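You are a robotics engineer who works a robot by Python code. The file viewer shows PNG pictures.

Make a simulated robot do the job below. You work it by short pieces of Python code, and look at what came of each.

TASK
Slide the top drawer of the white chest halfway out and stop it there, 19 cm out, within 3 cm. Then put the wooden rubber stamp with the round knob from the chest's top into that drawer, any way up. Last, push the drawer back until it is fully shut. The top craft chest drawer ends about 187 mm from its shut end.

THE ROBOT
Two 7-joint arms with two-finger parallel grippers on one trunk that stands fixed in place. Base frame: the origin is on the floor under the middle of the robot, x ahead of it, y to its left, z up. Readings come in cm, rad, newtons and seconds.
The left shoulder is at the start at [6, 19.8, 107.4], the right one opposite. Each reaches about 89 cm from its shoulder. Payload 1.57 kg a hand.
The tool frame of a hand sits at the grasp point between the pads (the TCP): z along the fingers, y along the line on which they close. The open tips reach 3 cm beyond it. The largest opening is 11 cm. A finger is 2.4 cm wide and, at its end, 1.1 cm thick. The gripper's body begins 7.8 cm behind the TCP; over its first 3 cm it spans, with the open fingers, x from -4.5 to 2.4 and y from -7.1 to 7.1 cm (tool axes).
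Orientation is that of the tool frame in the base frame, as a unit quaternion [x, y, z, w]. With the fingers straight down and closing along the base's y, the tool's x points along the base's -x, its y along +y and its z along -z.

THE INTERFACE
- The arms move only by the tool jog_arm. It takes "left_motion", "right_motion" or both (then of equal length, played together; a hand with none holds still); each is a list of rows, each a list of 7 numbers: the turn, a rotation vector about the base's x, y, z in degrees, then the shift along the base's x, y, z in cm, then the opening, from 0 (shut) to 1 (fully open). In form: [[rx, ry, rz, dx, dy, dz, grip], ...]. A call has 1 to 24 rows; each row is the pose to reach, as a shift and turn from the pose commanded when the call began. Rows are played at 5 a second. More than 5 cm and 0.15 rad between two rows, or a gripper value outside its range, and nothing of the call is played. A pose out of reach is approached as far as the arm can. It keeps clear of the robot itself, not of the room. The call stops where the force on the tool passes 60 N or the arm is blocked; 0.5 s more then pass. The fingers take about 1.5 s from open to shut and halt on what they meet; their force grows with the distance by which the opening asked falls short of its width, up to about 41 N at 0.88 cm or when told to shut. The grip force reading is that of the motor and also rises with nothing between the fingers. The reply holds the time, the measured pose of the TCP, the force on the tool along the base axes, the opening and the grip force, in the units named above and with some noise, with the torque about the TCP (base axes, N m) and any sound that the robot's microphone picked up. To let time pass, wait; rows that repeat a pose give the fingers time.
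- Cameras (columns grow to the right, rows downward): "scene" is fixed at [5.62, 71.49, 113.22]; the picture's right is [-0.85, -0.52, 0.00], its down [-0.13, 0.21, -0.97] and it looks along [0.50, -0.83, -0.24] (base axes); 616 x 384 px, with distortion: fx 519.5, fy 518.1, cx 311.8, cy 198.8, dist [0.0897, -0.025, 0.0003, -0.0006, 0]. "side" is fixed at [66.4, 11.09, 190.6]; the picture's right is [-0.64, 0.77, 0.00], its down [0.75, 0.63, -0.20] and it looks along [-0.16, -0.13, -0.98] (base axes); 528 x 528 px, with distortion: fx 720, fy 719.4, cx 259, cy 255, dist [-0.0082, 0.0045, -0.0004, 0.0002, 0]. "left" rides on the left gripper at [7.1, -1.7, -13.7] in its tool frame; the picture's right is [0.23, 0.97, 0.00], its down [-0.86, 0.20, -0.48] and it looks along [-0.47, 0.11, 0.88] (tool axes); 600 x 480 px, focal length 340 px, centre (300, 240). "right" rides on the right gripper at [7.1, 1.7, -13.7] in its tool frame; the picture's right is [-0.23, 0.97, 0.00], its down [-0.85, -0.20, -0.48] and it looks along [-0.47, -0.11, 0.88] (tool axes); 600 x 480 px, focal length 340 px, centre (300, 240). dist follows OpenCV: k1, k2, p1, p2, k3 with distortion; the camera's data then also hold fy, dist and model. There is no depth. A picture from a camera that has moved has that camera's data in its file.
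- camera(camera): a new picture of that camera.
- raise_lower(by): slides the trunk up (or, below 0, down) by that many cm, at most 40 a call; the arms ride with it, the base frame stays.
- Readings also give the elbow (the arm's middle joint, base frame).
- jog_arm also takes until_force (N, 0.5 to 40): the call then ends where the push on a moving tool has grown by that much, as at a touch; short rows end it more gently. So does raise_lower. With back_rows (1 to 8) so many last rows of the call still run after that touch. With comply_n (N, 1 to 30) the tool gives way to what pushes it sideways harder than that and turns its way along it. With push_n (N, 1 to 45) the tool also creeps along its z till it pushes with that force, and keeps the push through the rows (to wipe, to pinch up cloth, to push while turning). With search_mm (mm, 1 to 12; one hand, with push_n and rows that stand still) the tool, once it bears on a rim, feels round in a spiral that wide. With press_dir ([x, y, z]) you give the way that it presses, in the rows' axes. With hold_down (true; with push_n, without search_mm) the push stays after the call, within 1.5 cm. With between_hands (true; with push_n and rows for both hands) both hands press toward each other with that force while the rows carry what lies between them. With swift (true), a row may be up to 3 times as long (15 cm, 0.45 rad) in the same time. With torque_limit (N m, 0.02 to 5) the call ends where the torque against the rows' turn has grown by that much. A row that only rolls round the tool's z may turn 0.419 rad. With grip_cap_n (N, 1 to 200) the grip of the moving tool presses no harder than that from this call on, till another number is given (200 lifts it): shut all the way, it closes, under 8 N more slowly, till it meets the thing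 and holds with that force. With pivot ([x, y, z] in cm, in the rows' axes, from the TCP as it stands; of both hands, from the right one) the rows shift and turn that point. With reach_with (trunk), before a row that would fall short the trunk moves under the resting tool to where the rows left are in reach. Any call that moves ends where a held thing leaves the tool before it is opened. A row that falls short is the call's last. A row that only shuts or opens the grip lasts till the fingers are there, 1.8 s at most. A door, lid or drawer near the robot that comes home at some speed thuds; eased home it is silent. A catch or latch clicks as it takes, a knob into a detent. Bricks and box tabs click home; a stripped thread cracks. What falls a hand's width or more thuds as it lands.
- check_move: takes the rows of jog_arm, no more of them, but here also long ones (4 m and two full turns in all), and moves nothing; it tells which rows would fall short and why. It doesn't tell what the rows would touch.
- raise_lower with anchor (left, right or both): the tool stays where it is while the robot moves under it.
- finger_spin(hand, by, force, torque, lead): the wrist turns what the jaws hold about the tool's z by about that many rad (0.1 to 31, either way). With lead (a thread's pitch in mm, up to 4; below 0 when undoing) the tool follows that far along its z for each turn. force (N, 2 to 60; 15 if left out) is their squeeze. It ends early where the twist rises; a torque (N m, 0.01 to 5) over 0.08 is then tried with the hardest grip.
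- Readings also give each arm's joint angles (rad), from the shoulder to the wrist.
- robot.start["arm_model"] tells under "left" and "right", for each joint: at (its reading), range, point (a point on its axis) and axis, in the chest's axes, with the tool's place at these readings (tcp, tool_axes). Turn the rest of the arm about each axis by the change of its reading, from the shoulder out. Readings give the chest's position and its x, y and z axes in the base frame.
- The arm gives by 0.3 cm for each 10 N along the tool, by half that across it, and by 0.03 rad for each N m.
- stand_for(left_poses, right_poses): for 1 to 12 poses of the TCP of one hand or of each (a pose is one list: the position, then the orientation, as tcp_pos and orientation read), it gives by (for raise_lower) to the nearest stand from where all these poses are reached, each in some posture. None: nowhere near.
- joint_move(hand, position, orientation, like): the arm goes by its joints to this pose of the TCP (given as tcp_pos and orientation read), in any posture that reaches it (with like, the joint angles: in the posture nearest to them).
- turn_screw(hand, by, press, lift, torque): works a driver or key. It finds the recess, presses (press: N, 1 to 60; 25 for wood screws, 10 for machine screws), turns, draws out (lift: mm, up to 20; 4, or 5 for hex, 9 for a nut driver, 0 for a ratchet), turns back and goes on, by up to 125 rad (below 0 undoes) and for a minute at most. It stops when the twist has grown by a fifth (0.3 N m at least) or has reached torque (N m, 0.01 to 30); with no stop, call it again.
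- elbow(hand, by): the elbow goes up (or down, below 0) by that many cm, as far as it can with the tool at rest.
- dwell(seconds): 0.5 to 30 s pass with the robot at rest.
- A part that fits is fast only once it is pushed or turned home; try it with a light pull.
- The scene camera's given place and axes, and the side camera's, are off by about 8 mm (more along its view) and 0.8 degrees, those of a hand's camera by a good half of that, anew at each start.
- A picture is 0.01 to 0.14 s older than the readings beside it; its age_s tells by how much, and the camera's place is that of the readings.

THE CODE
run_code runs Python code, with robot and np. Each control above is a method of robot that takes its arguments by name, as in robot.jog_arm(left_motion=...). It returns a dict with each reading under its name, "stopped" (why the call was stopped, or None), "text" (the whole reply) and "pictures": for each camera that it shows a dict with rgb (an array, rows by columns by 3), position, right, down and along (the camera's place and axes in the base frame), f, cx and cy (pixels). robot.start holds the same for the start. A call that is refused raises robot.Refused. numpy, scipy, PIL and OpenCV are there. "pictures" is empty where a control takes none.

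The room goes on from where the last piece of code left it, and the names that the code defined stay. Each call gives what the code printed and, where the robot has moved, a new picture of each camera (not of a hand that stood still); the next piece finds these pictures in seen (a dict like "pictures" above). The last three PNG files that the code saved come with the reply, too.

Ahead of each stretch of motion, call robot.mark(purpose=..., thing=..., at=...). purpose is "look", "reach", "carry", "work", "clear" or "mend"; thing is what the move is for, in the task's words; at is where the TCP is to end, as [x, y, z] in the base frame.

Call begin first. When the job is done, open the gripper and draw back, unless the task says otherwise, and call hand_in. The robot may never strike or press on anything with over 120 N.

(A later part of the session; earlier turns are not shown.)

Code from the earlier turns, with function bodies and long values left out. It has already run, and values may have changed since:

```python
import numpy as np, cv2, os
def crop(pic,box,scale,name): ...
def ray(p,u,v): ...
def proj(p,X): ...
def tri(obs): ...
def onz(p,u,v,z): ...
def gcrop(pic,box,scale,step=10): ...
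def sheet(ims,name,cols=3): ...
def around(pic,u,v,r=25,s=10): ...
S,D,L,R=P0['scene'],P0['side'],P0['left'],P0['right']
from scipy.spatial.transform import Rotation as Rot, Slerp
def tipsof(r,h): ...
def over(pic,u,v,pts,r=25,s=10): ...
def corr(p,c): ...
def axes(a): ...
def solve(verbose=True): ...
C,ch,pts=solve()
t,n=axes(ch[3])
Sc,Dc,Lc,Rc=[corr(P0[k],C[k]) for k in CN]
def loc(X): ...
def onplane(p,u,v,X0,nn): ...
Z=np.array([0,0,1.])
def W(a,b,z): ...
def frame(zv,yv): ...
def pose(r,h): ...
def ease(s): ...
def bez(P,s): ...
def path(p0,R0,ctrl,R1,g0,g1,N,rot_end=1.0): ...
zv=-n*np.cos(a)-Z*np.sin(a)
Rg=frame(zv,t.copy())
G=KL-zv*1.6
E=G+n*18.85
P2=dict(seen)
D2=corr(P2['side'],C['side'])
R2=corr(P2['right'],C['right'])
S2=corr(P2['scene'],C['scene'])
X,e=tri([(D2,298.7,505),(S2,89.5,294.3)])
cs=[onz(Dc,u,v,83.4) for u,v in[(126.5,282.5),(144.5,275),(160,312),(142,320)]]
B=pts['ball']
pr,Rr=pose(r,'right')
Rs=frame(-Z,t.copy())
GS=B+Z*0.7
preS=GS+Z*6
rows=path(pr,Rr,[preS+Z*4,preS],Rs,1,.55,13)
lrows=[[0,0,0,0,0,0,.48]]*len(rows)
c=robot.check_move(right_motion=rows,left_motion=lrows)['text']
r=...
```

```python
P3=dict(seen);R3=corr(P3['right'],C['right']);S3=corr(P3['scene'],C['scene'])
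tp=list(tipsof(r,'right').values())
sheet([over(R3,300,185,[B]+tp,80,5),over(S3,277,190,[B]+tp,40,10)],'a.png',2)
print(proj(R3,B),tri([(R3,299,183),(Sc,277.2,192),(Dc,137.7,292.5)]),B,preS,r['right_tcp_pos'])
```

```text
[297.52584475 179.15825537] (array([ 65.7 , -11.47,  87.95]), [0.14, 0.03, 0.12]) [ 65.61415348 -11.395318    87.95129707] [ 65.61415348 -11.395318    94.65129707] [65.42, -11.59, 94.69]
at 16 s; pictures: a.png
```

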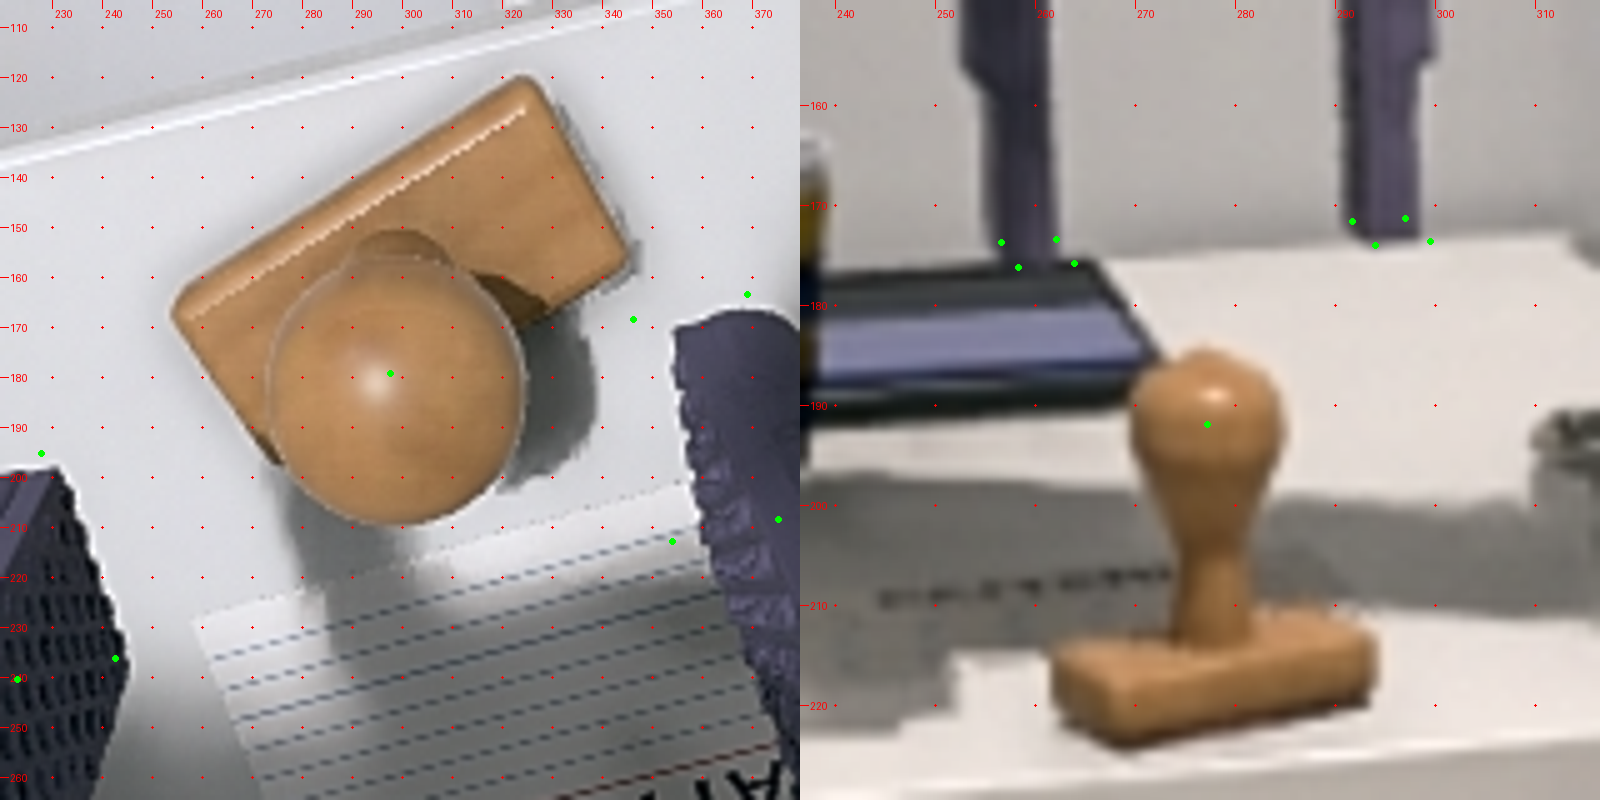

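```python
p,Rm=pose(r,'right')
GS=np.array([65.6,-11.5,88.7])
rows=path(p,Rs,[GS],Rs,.55,.42,6)
rows+=[rows[-1][:6]+[0.0]]
r=robot.jog_arm(right_motion=rows,grip_cap_n=25);print(r['text']);rs=r
print(loc(r['right_tcp_pos']))
```

```text
max step cm 1.5 rad 0.0
time_s: 18.4
left_tcp_pos: [56.41, 13.77, 72.49]
left_orientation: [0.322, 0.778, -0.204, 0.498]
left_force: [0.5, 0.3, 0.5]
left_wrist_torque: [0.0, 0.0, 0.02]
left_grip_width: 5.3
left_grasp_force: 0.1
left_joint angles: [1.321, 1.489, 0.925, 1.894, -1.054, 0.026, -0.991]
left_elbow: [16.52, 47.28, 97.79]
right_tcp_pos: [65.67, -11.45, 88.83]
right_orientation: [0.38, 0.925, -0.001, -0.002]
right_force: [-0.3, -0.6, 0.5]
right_wrist_torque: [0.02, 0.0, -0.03]
right_grip_width: 2.97
right_grasp_force: 23.7
right_joint angles: [-0.134, 1.03, 0.061, 0.956, -0.419, 1.248, 1.103]
right_elbow: [34.0, -20.54, 120.44]
right joints allow a turn about the tool's z of: [2.094, -4.189]
trunk travel left (down, up): [-52.2, 6.8]
chest position: [0.28, 0.11, 107.34]
chest axes: [[1.0, 0.0, -0.0022], [0.0, 1.0, -0.0008], [0.0022, 0.0008, 1.0]]
[11.22 -4.23 88.83]
at 18 s; pictures: scene, right, side
```

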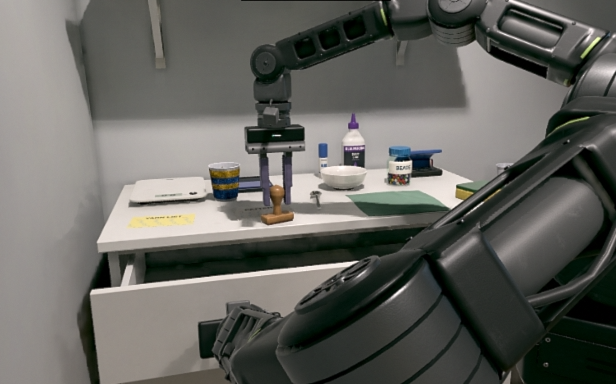

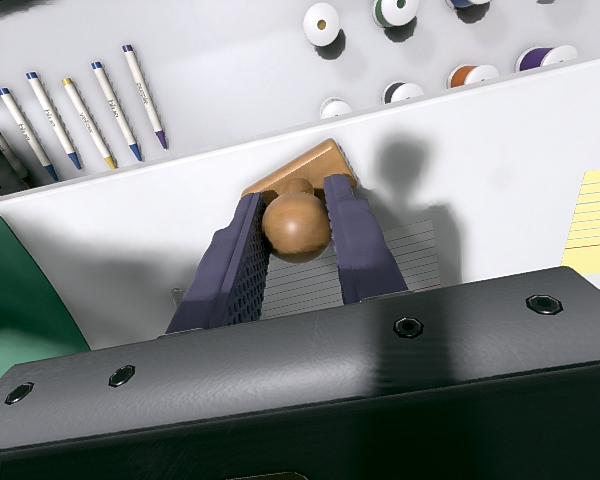

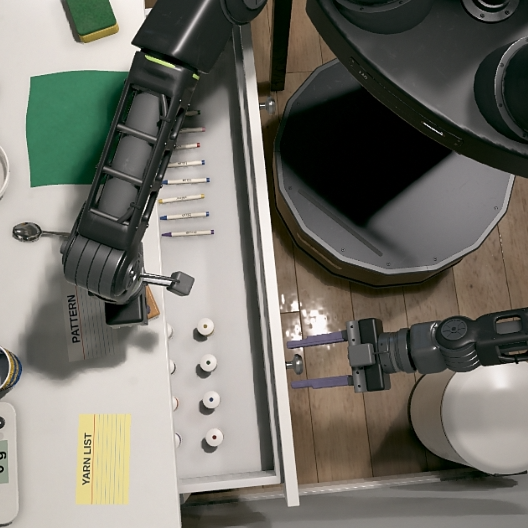

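```python
p,Rm=pose(r,'right')
PL=W(6,7.2,73.8);preP=W(6,7.2,75.4)
ctrl=[p+Z*7,W(6,7.2,98),W(6,7.2,92),preP]
rows=path(p,Rs,ctrl,Rs,0,0,16)
for q in rows: print(loc(p+np.array(q[3:6])),end=' ')
c=robot.check_move(right_motion=rows)['text'];print(c)
ok=all((lambda l:l[1]>4.5 or l[2]>88.8)(loc(p+np.array(q[3:6]))) for q in rows)
if 'every row' in c and ok:
    robot.mark(purpose="carry",thing="wooden rubber stamp into the top drawer",at=PL.round(1).tolist())
    r=robot.jog_arm(right_motion=rows);print(r['text']);print(loc(r['right_tcp_pos']))
```

```text
max step cm 3.35 rad 0.0
[11.22 -4.22 89.1 ] [11.18 -4.13 89.85] [11.02 -3.79 90.98] [10.67 -3.03 92.27] [10.09 -1.76 93.48] [ 9.320e+00 -7.000e-02  9.433e+01] [ 8.46  1.82 94.56] [ 7.63  3.63 93.97] [ 6.95  5.12 92.48] [ 6.47  6.17 90.13] [ 6.19  6.78 87.12] [ 6.06  7.07 83.79] [ 6.01  7.17 80.55] [ 6.    7.2  77.84] [ 6.    7.2  76.03] [ 6.   7.2 75.4] every row is in reach
time_s: 22.1
left_tcp_pos: [56.41, 13.78, 72.5]
left_orientation: [0.322, 0.779, -0.203, 0.499]
left_force: [0.6, -0.5, 0.6]
left_wrist_torque: [-0.01, 0.03, 0.03]
left_grip_width: 5.3
left_grasp_force: 0.1
left_joint angles: [1.321, 1.489, 0.925, 1.894, -1.054, 0.026, -0.991]
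left_elbow: [16.52, 47.28, 97.79]
right_tcp_pos: [53.72, -7.11, 75.3]
right_orientation: [0.382, 0.924, 0.0, 0.0]
right_force: [-0.3, -0.1, -0.9]
right_wrist_torque: [0.0, -0.04, -0.03]
right_grip_width: 2.97
right_grasp_force: 23.9
right_joint angles: [-0.188, 0.963, 0.007, 1.609, -0.55, 0.717, 1.419]
right_elbow: [32.89, -19.83, 123.0]
right joints allow a turn about the tool's z of: [2.618, -4.712]
trunk travel left (down, up): [-52.2, 6.8]
chest position: [0.25, 0.12, 107.35]
chest axes: [[1.0, 0.0, -0.0019], [0.0, 1.0, -0.0008], [0.0019, 0.0008, 1.0]]
[ 5.87  7.31 75.3 ]
at 22 s; pictures: scene, right, side
```

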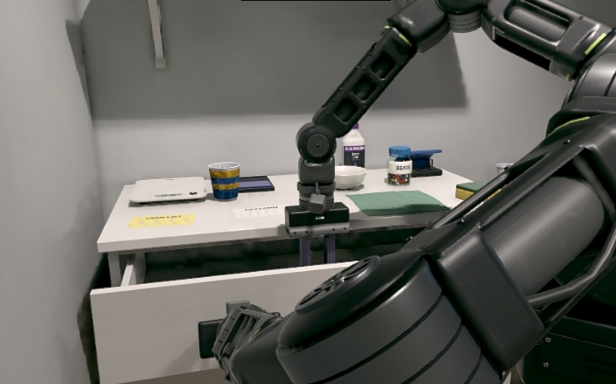

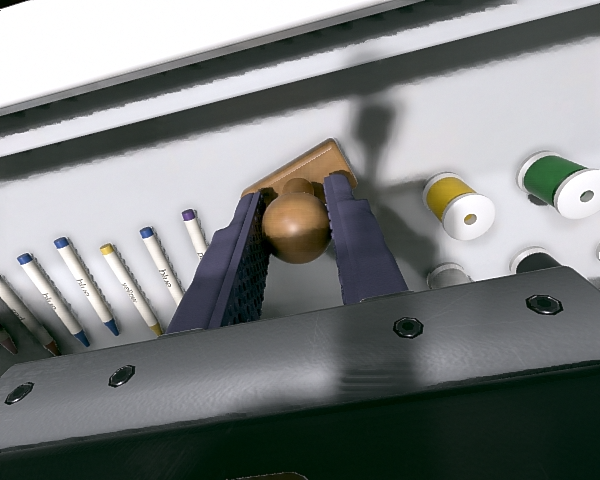

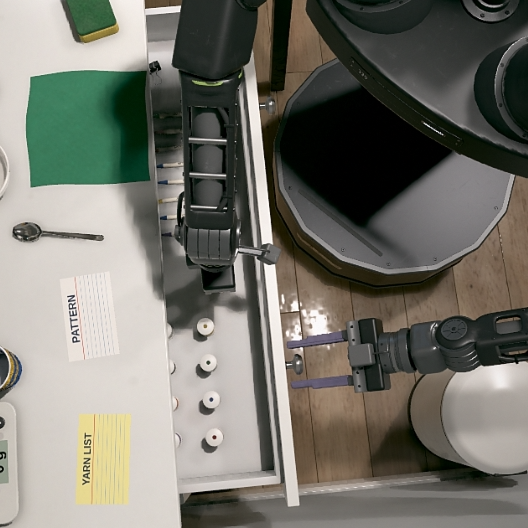

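```python
rows=[[0,0,0,0,0,-d,0] for d in (0.4,0.8,1.05,1.25,1.45,1.65,1.85,2.05,2.25,2.45)]
r=robot.jog_arm(right_motion=rows,until_force=3);print(r['text']);print(loc(r['right_tcp_pos']))
```

```text
time_s: 24.3
left_tcp_pos: [56.41, 13.78, 72.49]
left_orientation: [0.322, 0.778, -0.204, 0.499]
left_force: [-0.3, 0.6, -0.2]
left_wrist_torque: [0.03, 0.01, 0.02]
left_grip_width: 5.3
left_grasp_force: 0.0
left_joint angles: [1.321, 1.489, 0.925, 1.894, -1.054, 0.026, -0.991]
left_elbow: [16.52, 47.28, 97.79]
right_tcp_pos: [53.78, -6.98, 73.57]
right_orientation: [0.382, 0.924, 0.0, 0.0]
right_force: [0.0, 0.0, -0.5]
right_wrist_torque: [-0.02, -0.04, -0.01]
right_grip_width: 2.97
right_grasp_force: 24.0
right_joint angles: [-0.185, 1.004, -0.003, 1.592, -0.553, 0.691, 1.421]
right_elbow: [33.13, -19.67, 122.1]
right joints allow a turn about the tool's z of: [2.618, -4.712]
trunk travel left (down, up): [-52.2, 6.8]
chest position: [0.25, 0.12, 107.34]
chest axes: [[1.0, 0.0, -0.002], [0.0, 1.0, -0.0008], [0.002, 0.0008, 1.0]]
stopped in row 9 (right hand): the force on the tool changed by as much as was asked; the commanded pose now lies on the row's line, as far along as the tool got
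[ 6.01  7.35 73.57]
at 24 s; pictures: scene, right, side
```

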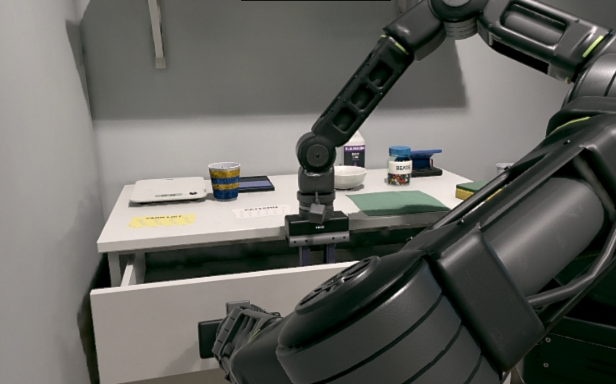

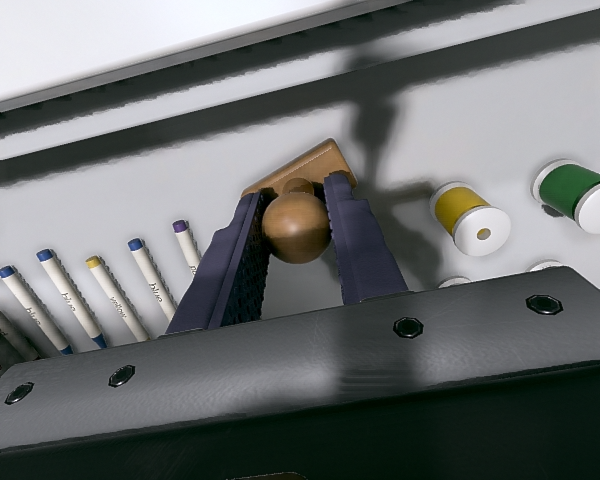

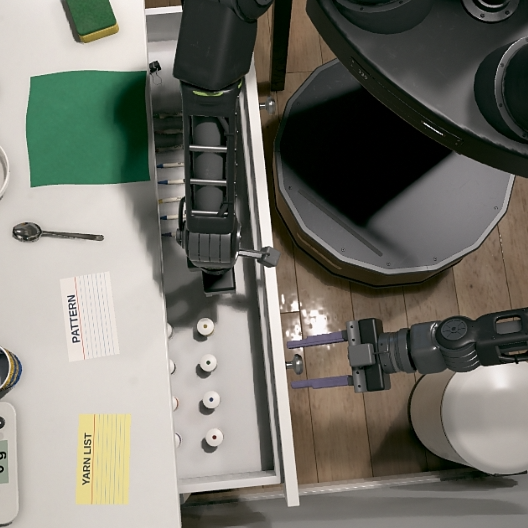

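```python
p,Rm=pose(r,'right')
UP=W(-5,9,96)
rows=[[0,0,0,0,0,0,.52]]+path(p,Rs,[p+Z*14,p+Z*21,UP],Rs,.52,.8,12)
c=robot.check_move(right_motion=rows)['text'];print(c)
if 'every row' in c:
    robot.mark(purpose="clear",thing="wooden rubber stamp",at=UP.round(1).tolist())
    r=robot.jog_arm(right_motion=rows);print(r['text']);print(loc(r['right_tcp_pos']))
```

```text
max step cm 3.57 rad 0.0
every row is in reach
time_s: 27.9
left_tcp_pos: [56.41, 13.75, 72.5]
left_orientation: [0.322, 0.779, -0.203, 0.499]
left_force: [0.1, 0.0, 0.4]
left_wrist_torque: [0.0, 0.01, -0.01]
left_grip_width: 5.3
left_grasp_force: 0.0
left_joint angles: [1.319, 1.491, 0.927, 1.892, -1.054, 0.028, -0.991]
left_elbow: [16.45, 47.44, 97.68]
right_tcp_pos: [44.86, -13.75, 96.07]
right_orientation: [0.38, 0.925, 0.0, 0.002]
right_force: [0.9, 0.6, -0.3]
right_wrist_torque: [-0.02, 0.02, 0.02]
right_grip_width: 8.7
right_grasp_force: 0.0
right_joint angles: [-0.213, 0.276, 0.051, 1.983, -0.421, 1.016, 1.288]
right_elbow: [17.36, -26.89, 135.35]
right joints allow a turn about the tool's z of: [1.745, -4.712]
trunk travel left (down, up): [-52.2, 6.8]
chest position: [0.13, 0.12, 107.35]
chest axes: [[1.0, 0.0, -0.0014], [0.0, 1.0, -0.0006], [0.0014, 0.0006, 1.0]]
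[-5.08  8.91 96.07]
at 28 s; pictures: scene, right, side
```

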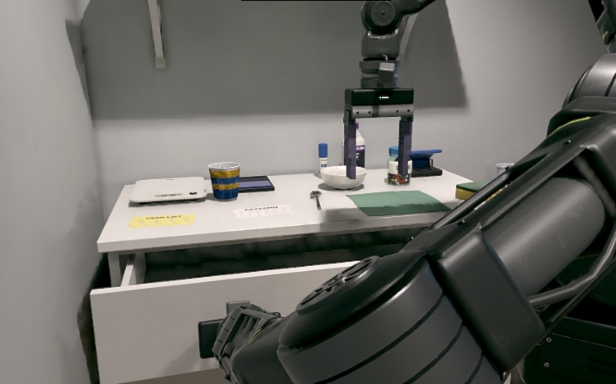

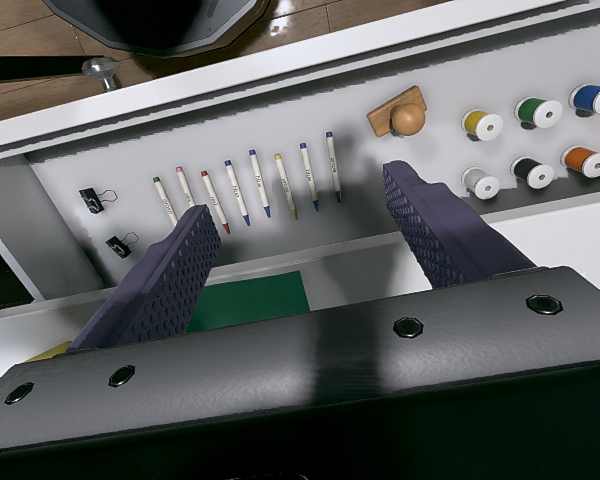

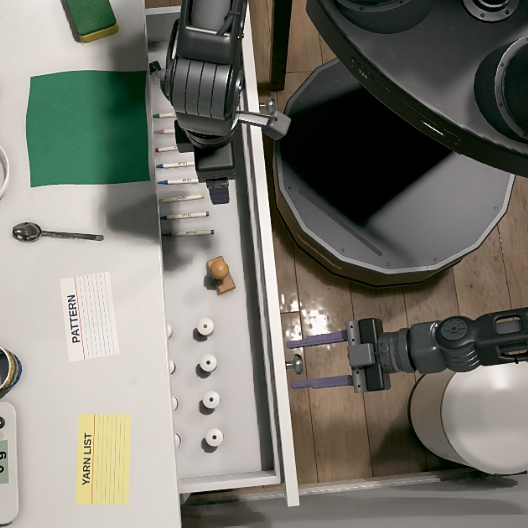

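```python
robot.mark(purpose="work",thing="top drawer of the white chest, pushed shut",at=G.round(1).tolist())
rows=[[0,0,0,0,0,0,0.]]+path(E,Rg,[G+n*0.6],Rg,0,0,20)
r=robot.jog_arm(left_motion=rows);print(r['text']);print(loc(r['left_tcp_pos']),np.array(r['left_force'])@n)
if r['stopped'] is None and np.array(r['left_force'])@n<20:
    rows=[[0,0,0,*(-n*d),0] for d in np.arange(.2,1.81,.2)]
    r=robot.jog_arm(left_motion=rows,until_force=12);print(r['text']);print(loc(r['left_tcp_pos']),np.array(r['left_force'])@n)
```

```text
max step cm 1.43 rad 0.0
time_s: 33.0
left_tcp_pos: [69.59, 0.77, 72.41]
left_orientation: [0.322, 0.779, -0.204, 0.497]
left_force: [4.3, -1.5, -0.1]
left_wrist_torque: [-0.09, 0.16, -0.47]
left_grip_width: 3.41
left_grasp_force: 40.9
left_joint angles: [0.709, 1.585, 0.852, 1.405, -0.88, -0.059, -0.859]
left_elbow: [31.28, 35.69, 98.51]
right_tcp_pos: [44.99, -13.84, 96.0]
right_orientation: [0.38, 0.925, 0.0, 0.002]
right_force: [0.3, -0.1, 0.0]
right_wrist_torque: [0.0, 0.0, -0.03]
right_grip_width: 8.7
right_grasp_force: 0.0
right_joint angles: [-0.215, 0.276, 0.051, 1.984, -0.421, 1.014, 1.29]
right_elbow: [17.36, -26.89, 135.35]
left joints allow a turn about the tool's z of: [4.189, -6.283]
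trunk travel left (down, up): [-52.2, 6.8]
chest position: [0.33, 0.01, 107.31]
chest axes: [[1.0, -0.0003, -0.0024], [0.0003, 1.0, 0.0001], [0.0024, -0.0001, 1.0]]
[22.65  1.61 72.41] -4.106674386212353
time_s: 34.8
left_tcp_pos: [69.64, 0.6, 72.49]
left_orientation: [0.322, 0.779, -0.204, 0.497]
left_force: [-2.2, 2.7, 0.9]
left_wrist_torque: [-0.07, 0.17, -0.45]
left_grip_width: 3.41
left_grasp_force: 41.2
left_joint angles: [0.7, 1.59, 0.852, 1.395, -0.88, -0.058, -0.857]
left_elbow: [31.27, 35.51, 98.82]
right_tcp_pos: [44.98, -13.85, 96.01]
right_orientation: [0.38, 0.925, 0.0, 0.002]
right_force: [-0.4, 0.3, -0.1]
right_wrist_torque: [0.02, 0.0, 0.01]
right_grip_width: 8.7
right_grasp_force: 0.0
right_joint angles: [-0.213, 0.278, 0.049, 1.983, -0.421, 1.014, 1.29]
right_elbow: [17.46, -27.05, 135.11]
left joints allow a turn about the tool's z of: [4.189, -6.283]
trunk travel left (down, up): [-52.2, 6.8]
chest position: [0.21, 0.0, 107.29]
chest axes: [[1.0, -0.0002, -0.0018], [0.0002, 1.0, -0.0003], [0.0018, 0.0003, 1.0]]
heard: click
stopped in row 6 (left hand): the force on the tool changed by as much as was asked; the commanded pose now lies on the row's line, as far along as the tool got
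[22.57  1.45 72.49] 3.463833088287078
at 35 s; pictures: scene, left, side
```

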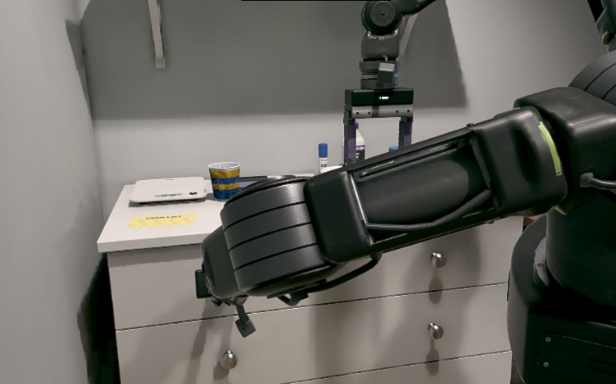

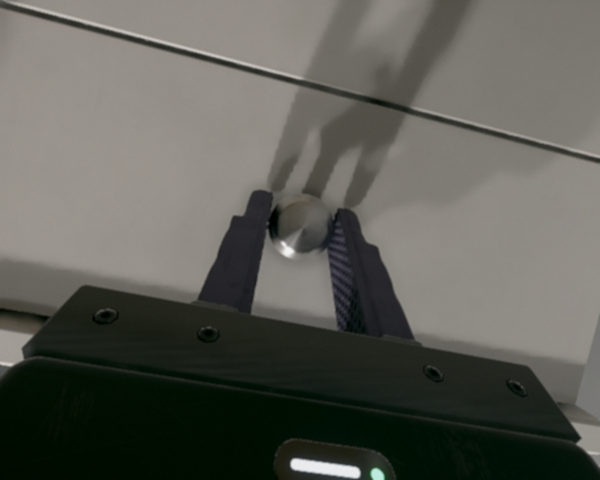

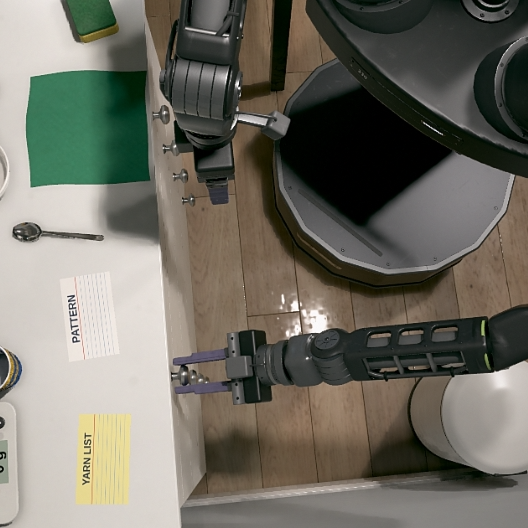

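```python
p,Rm=pose(r,'left')
BK=p-zv*14+Z*2
robot.mark(purpose="clear",thing="left knob of the top drawer",at=BK.round(1).tolist())
rows=[[0,0,0,0,0,0,.5]]+path(p,Rg,[p-zv*7,BK],Rg,.5,1,9)
r=robot.jog_arm(left_motion=rows);print(r['text'])
Df=robot.camera(camera='side')['pictures']['side']
sheet([around(D,162,114),around(D,183,376),around(Df,162,114),around(Df,183,376)],'a.png',2)
for box in[(152,100,170,128),(170,360,190,390)]:
    g=[cv2.cvtColor(q['rgb'][box[1]:box[3],box[0]:box[2]],cv2.COLOR_RGB2GRAY).astype(np.float32) for q in(D,Df)]
    print(cv2.findTransformECC(g[0],g[1],np.eye(2,3,dtype=np.float32),cv2.MOTION_TRANSLATION))
```

```text
max step cm 2.6 rad 0.0
time_s: 37.5
left_tcp_pos: [60.69, 9.6, 80.26]
left_orientation: [0.32, 0.78, -0.202, 0.499]
left_force: [0.6, -0.1, 0.3]
left_wrist_torque: [0.05, -0.03, 0.0]
left_grip_width: 10.79
left_grasp_force: 0.0
left_joint angles: [1.004, 1.19, 0.846, 1.932, -0.826, -0.147, -0.817]
left_elbow: [23.89, 45.09, 107.91]
right_tcp_pos: [44.97, -13.79, 96.0]
right_orientation: [0.38, 0.925, 0.0, 0.002]
right_force: [0.3, -0.3, -0.6]
right_wrist_torque: [0.03, -0.04, 0.01]
right_grip_width: 8.7
right_grasp_force: 0.1
right_joint angles: [-0.213, 0.278, 0.051, 1.983, -0.421, 1.016, 1.29]
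right_elbow: [17.46, -27.05, 135.11]
left joints allow a turn about the tool's z of: [2.967, -6.283]
trunk travel left (down, up): [-52.2, 6.8]
chest position: [0.19, 0.02, 107.3]
chest axes: [[1.0, 0.0, -0.0016], [0.0, 1.0, -0.0005], [0.0016, 0.0005, 1.0]]
(0.9219335418366389, array([[ 1.        ,  0.        , -0.10974117],
       [ 0.        ,  1.        , -0.08780071]], dtype=float32))
(0.9986727031781015, array([[ 1.        ,  0.        , -0.01126109],
       [ 0.        ,  1.        ,  0.01382274]], dtype=float32))
at 38 s; pictures: scene, left, side, a.png
```

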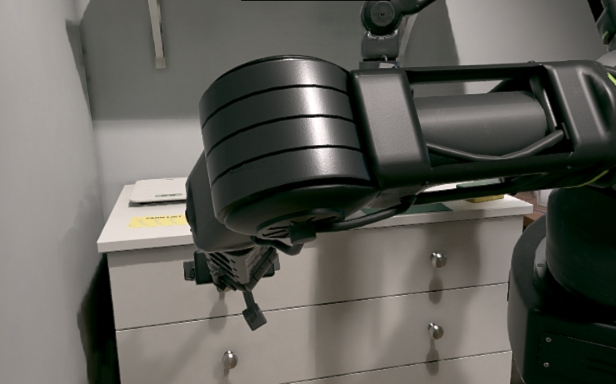

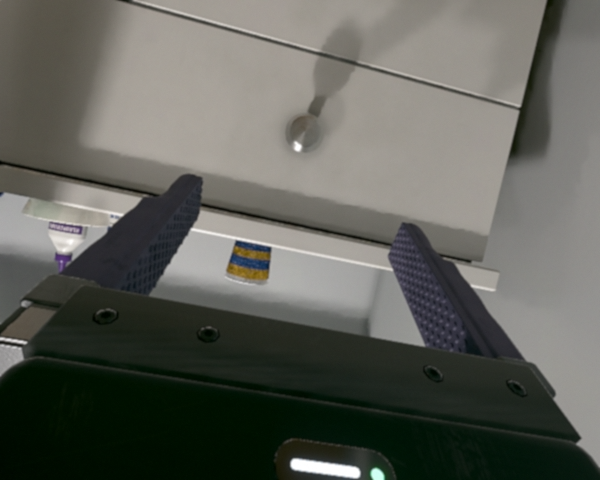

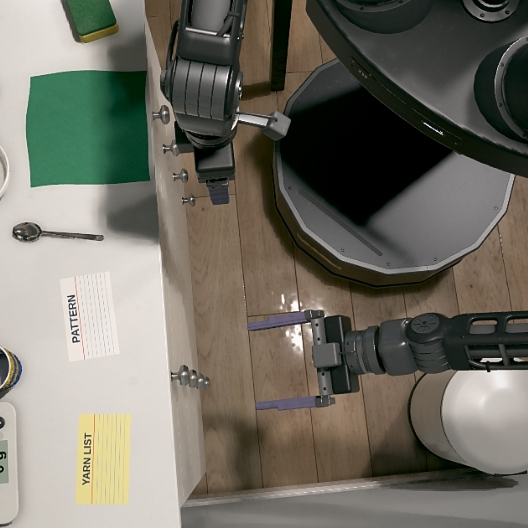

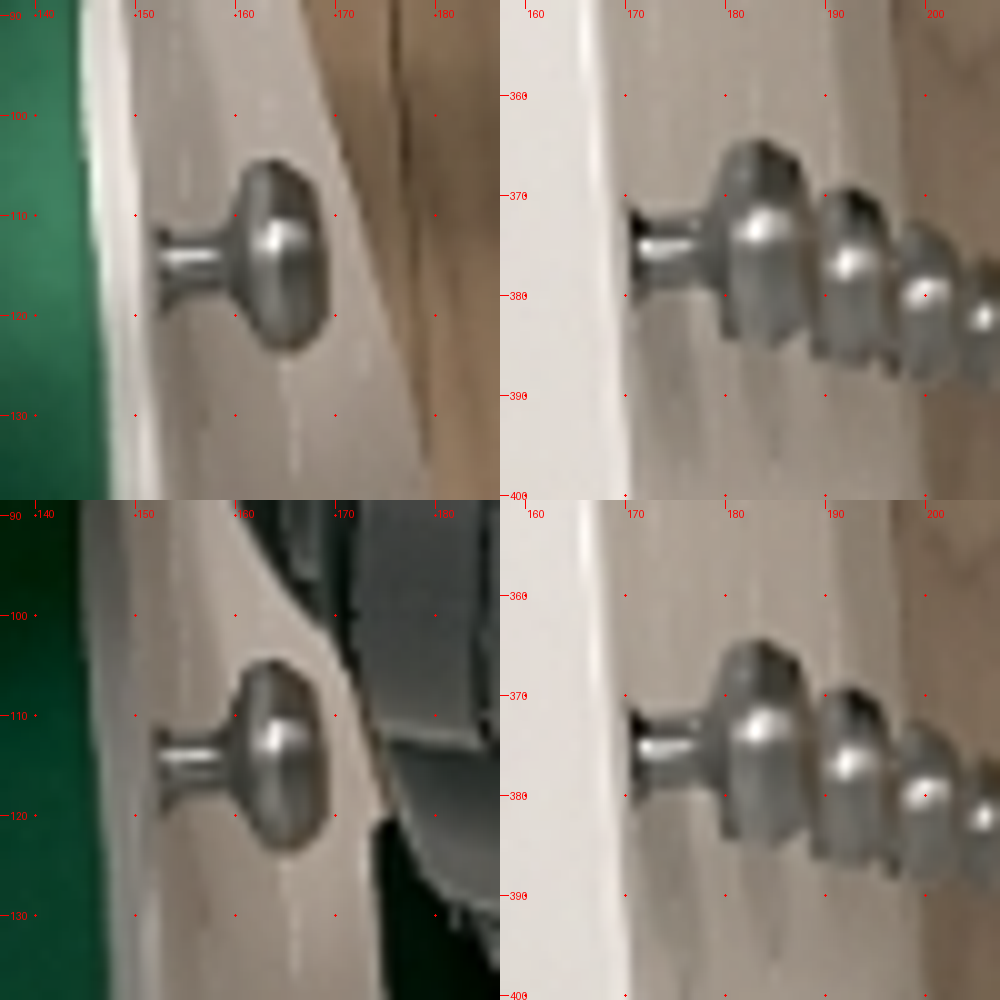

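Request:
hand_in()

```text
Handed in.
```

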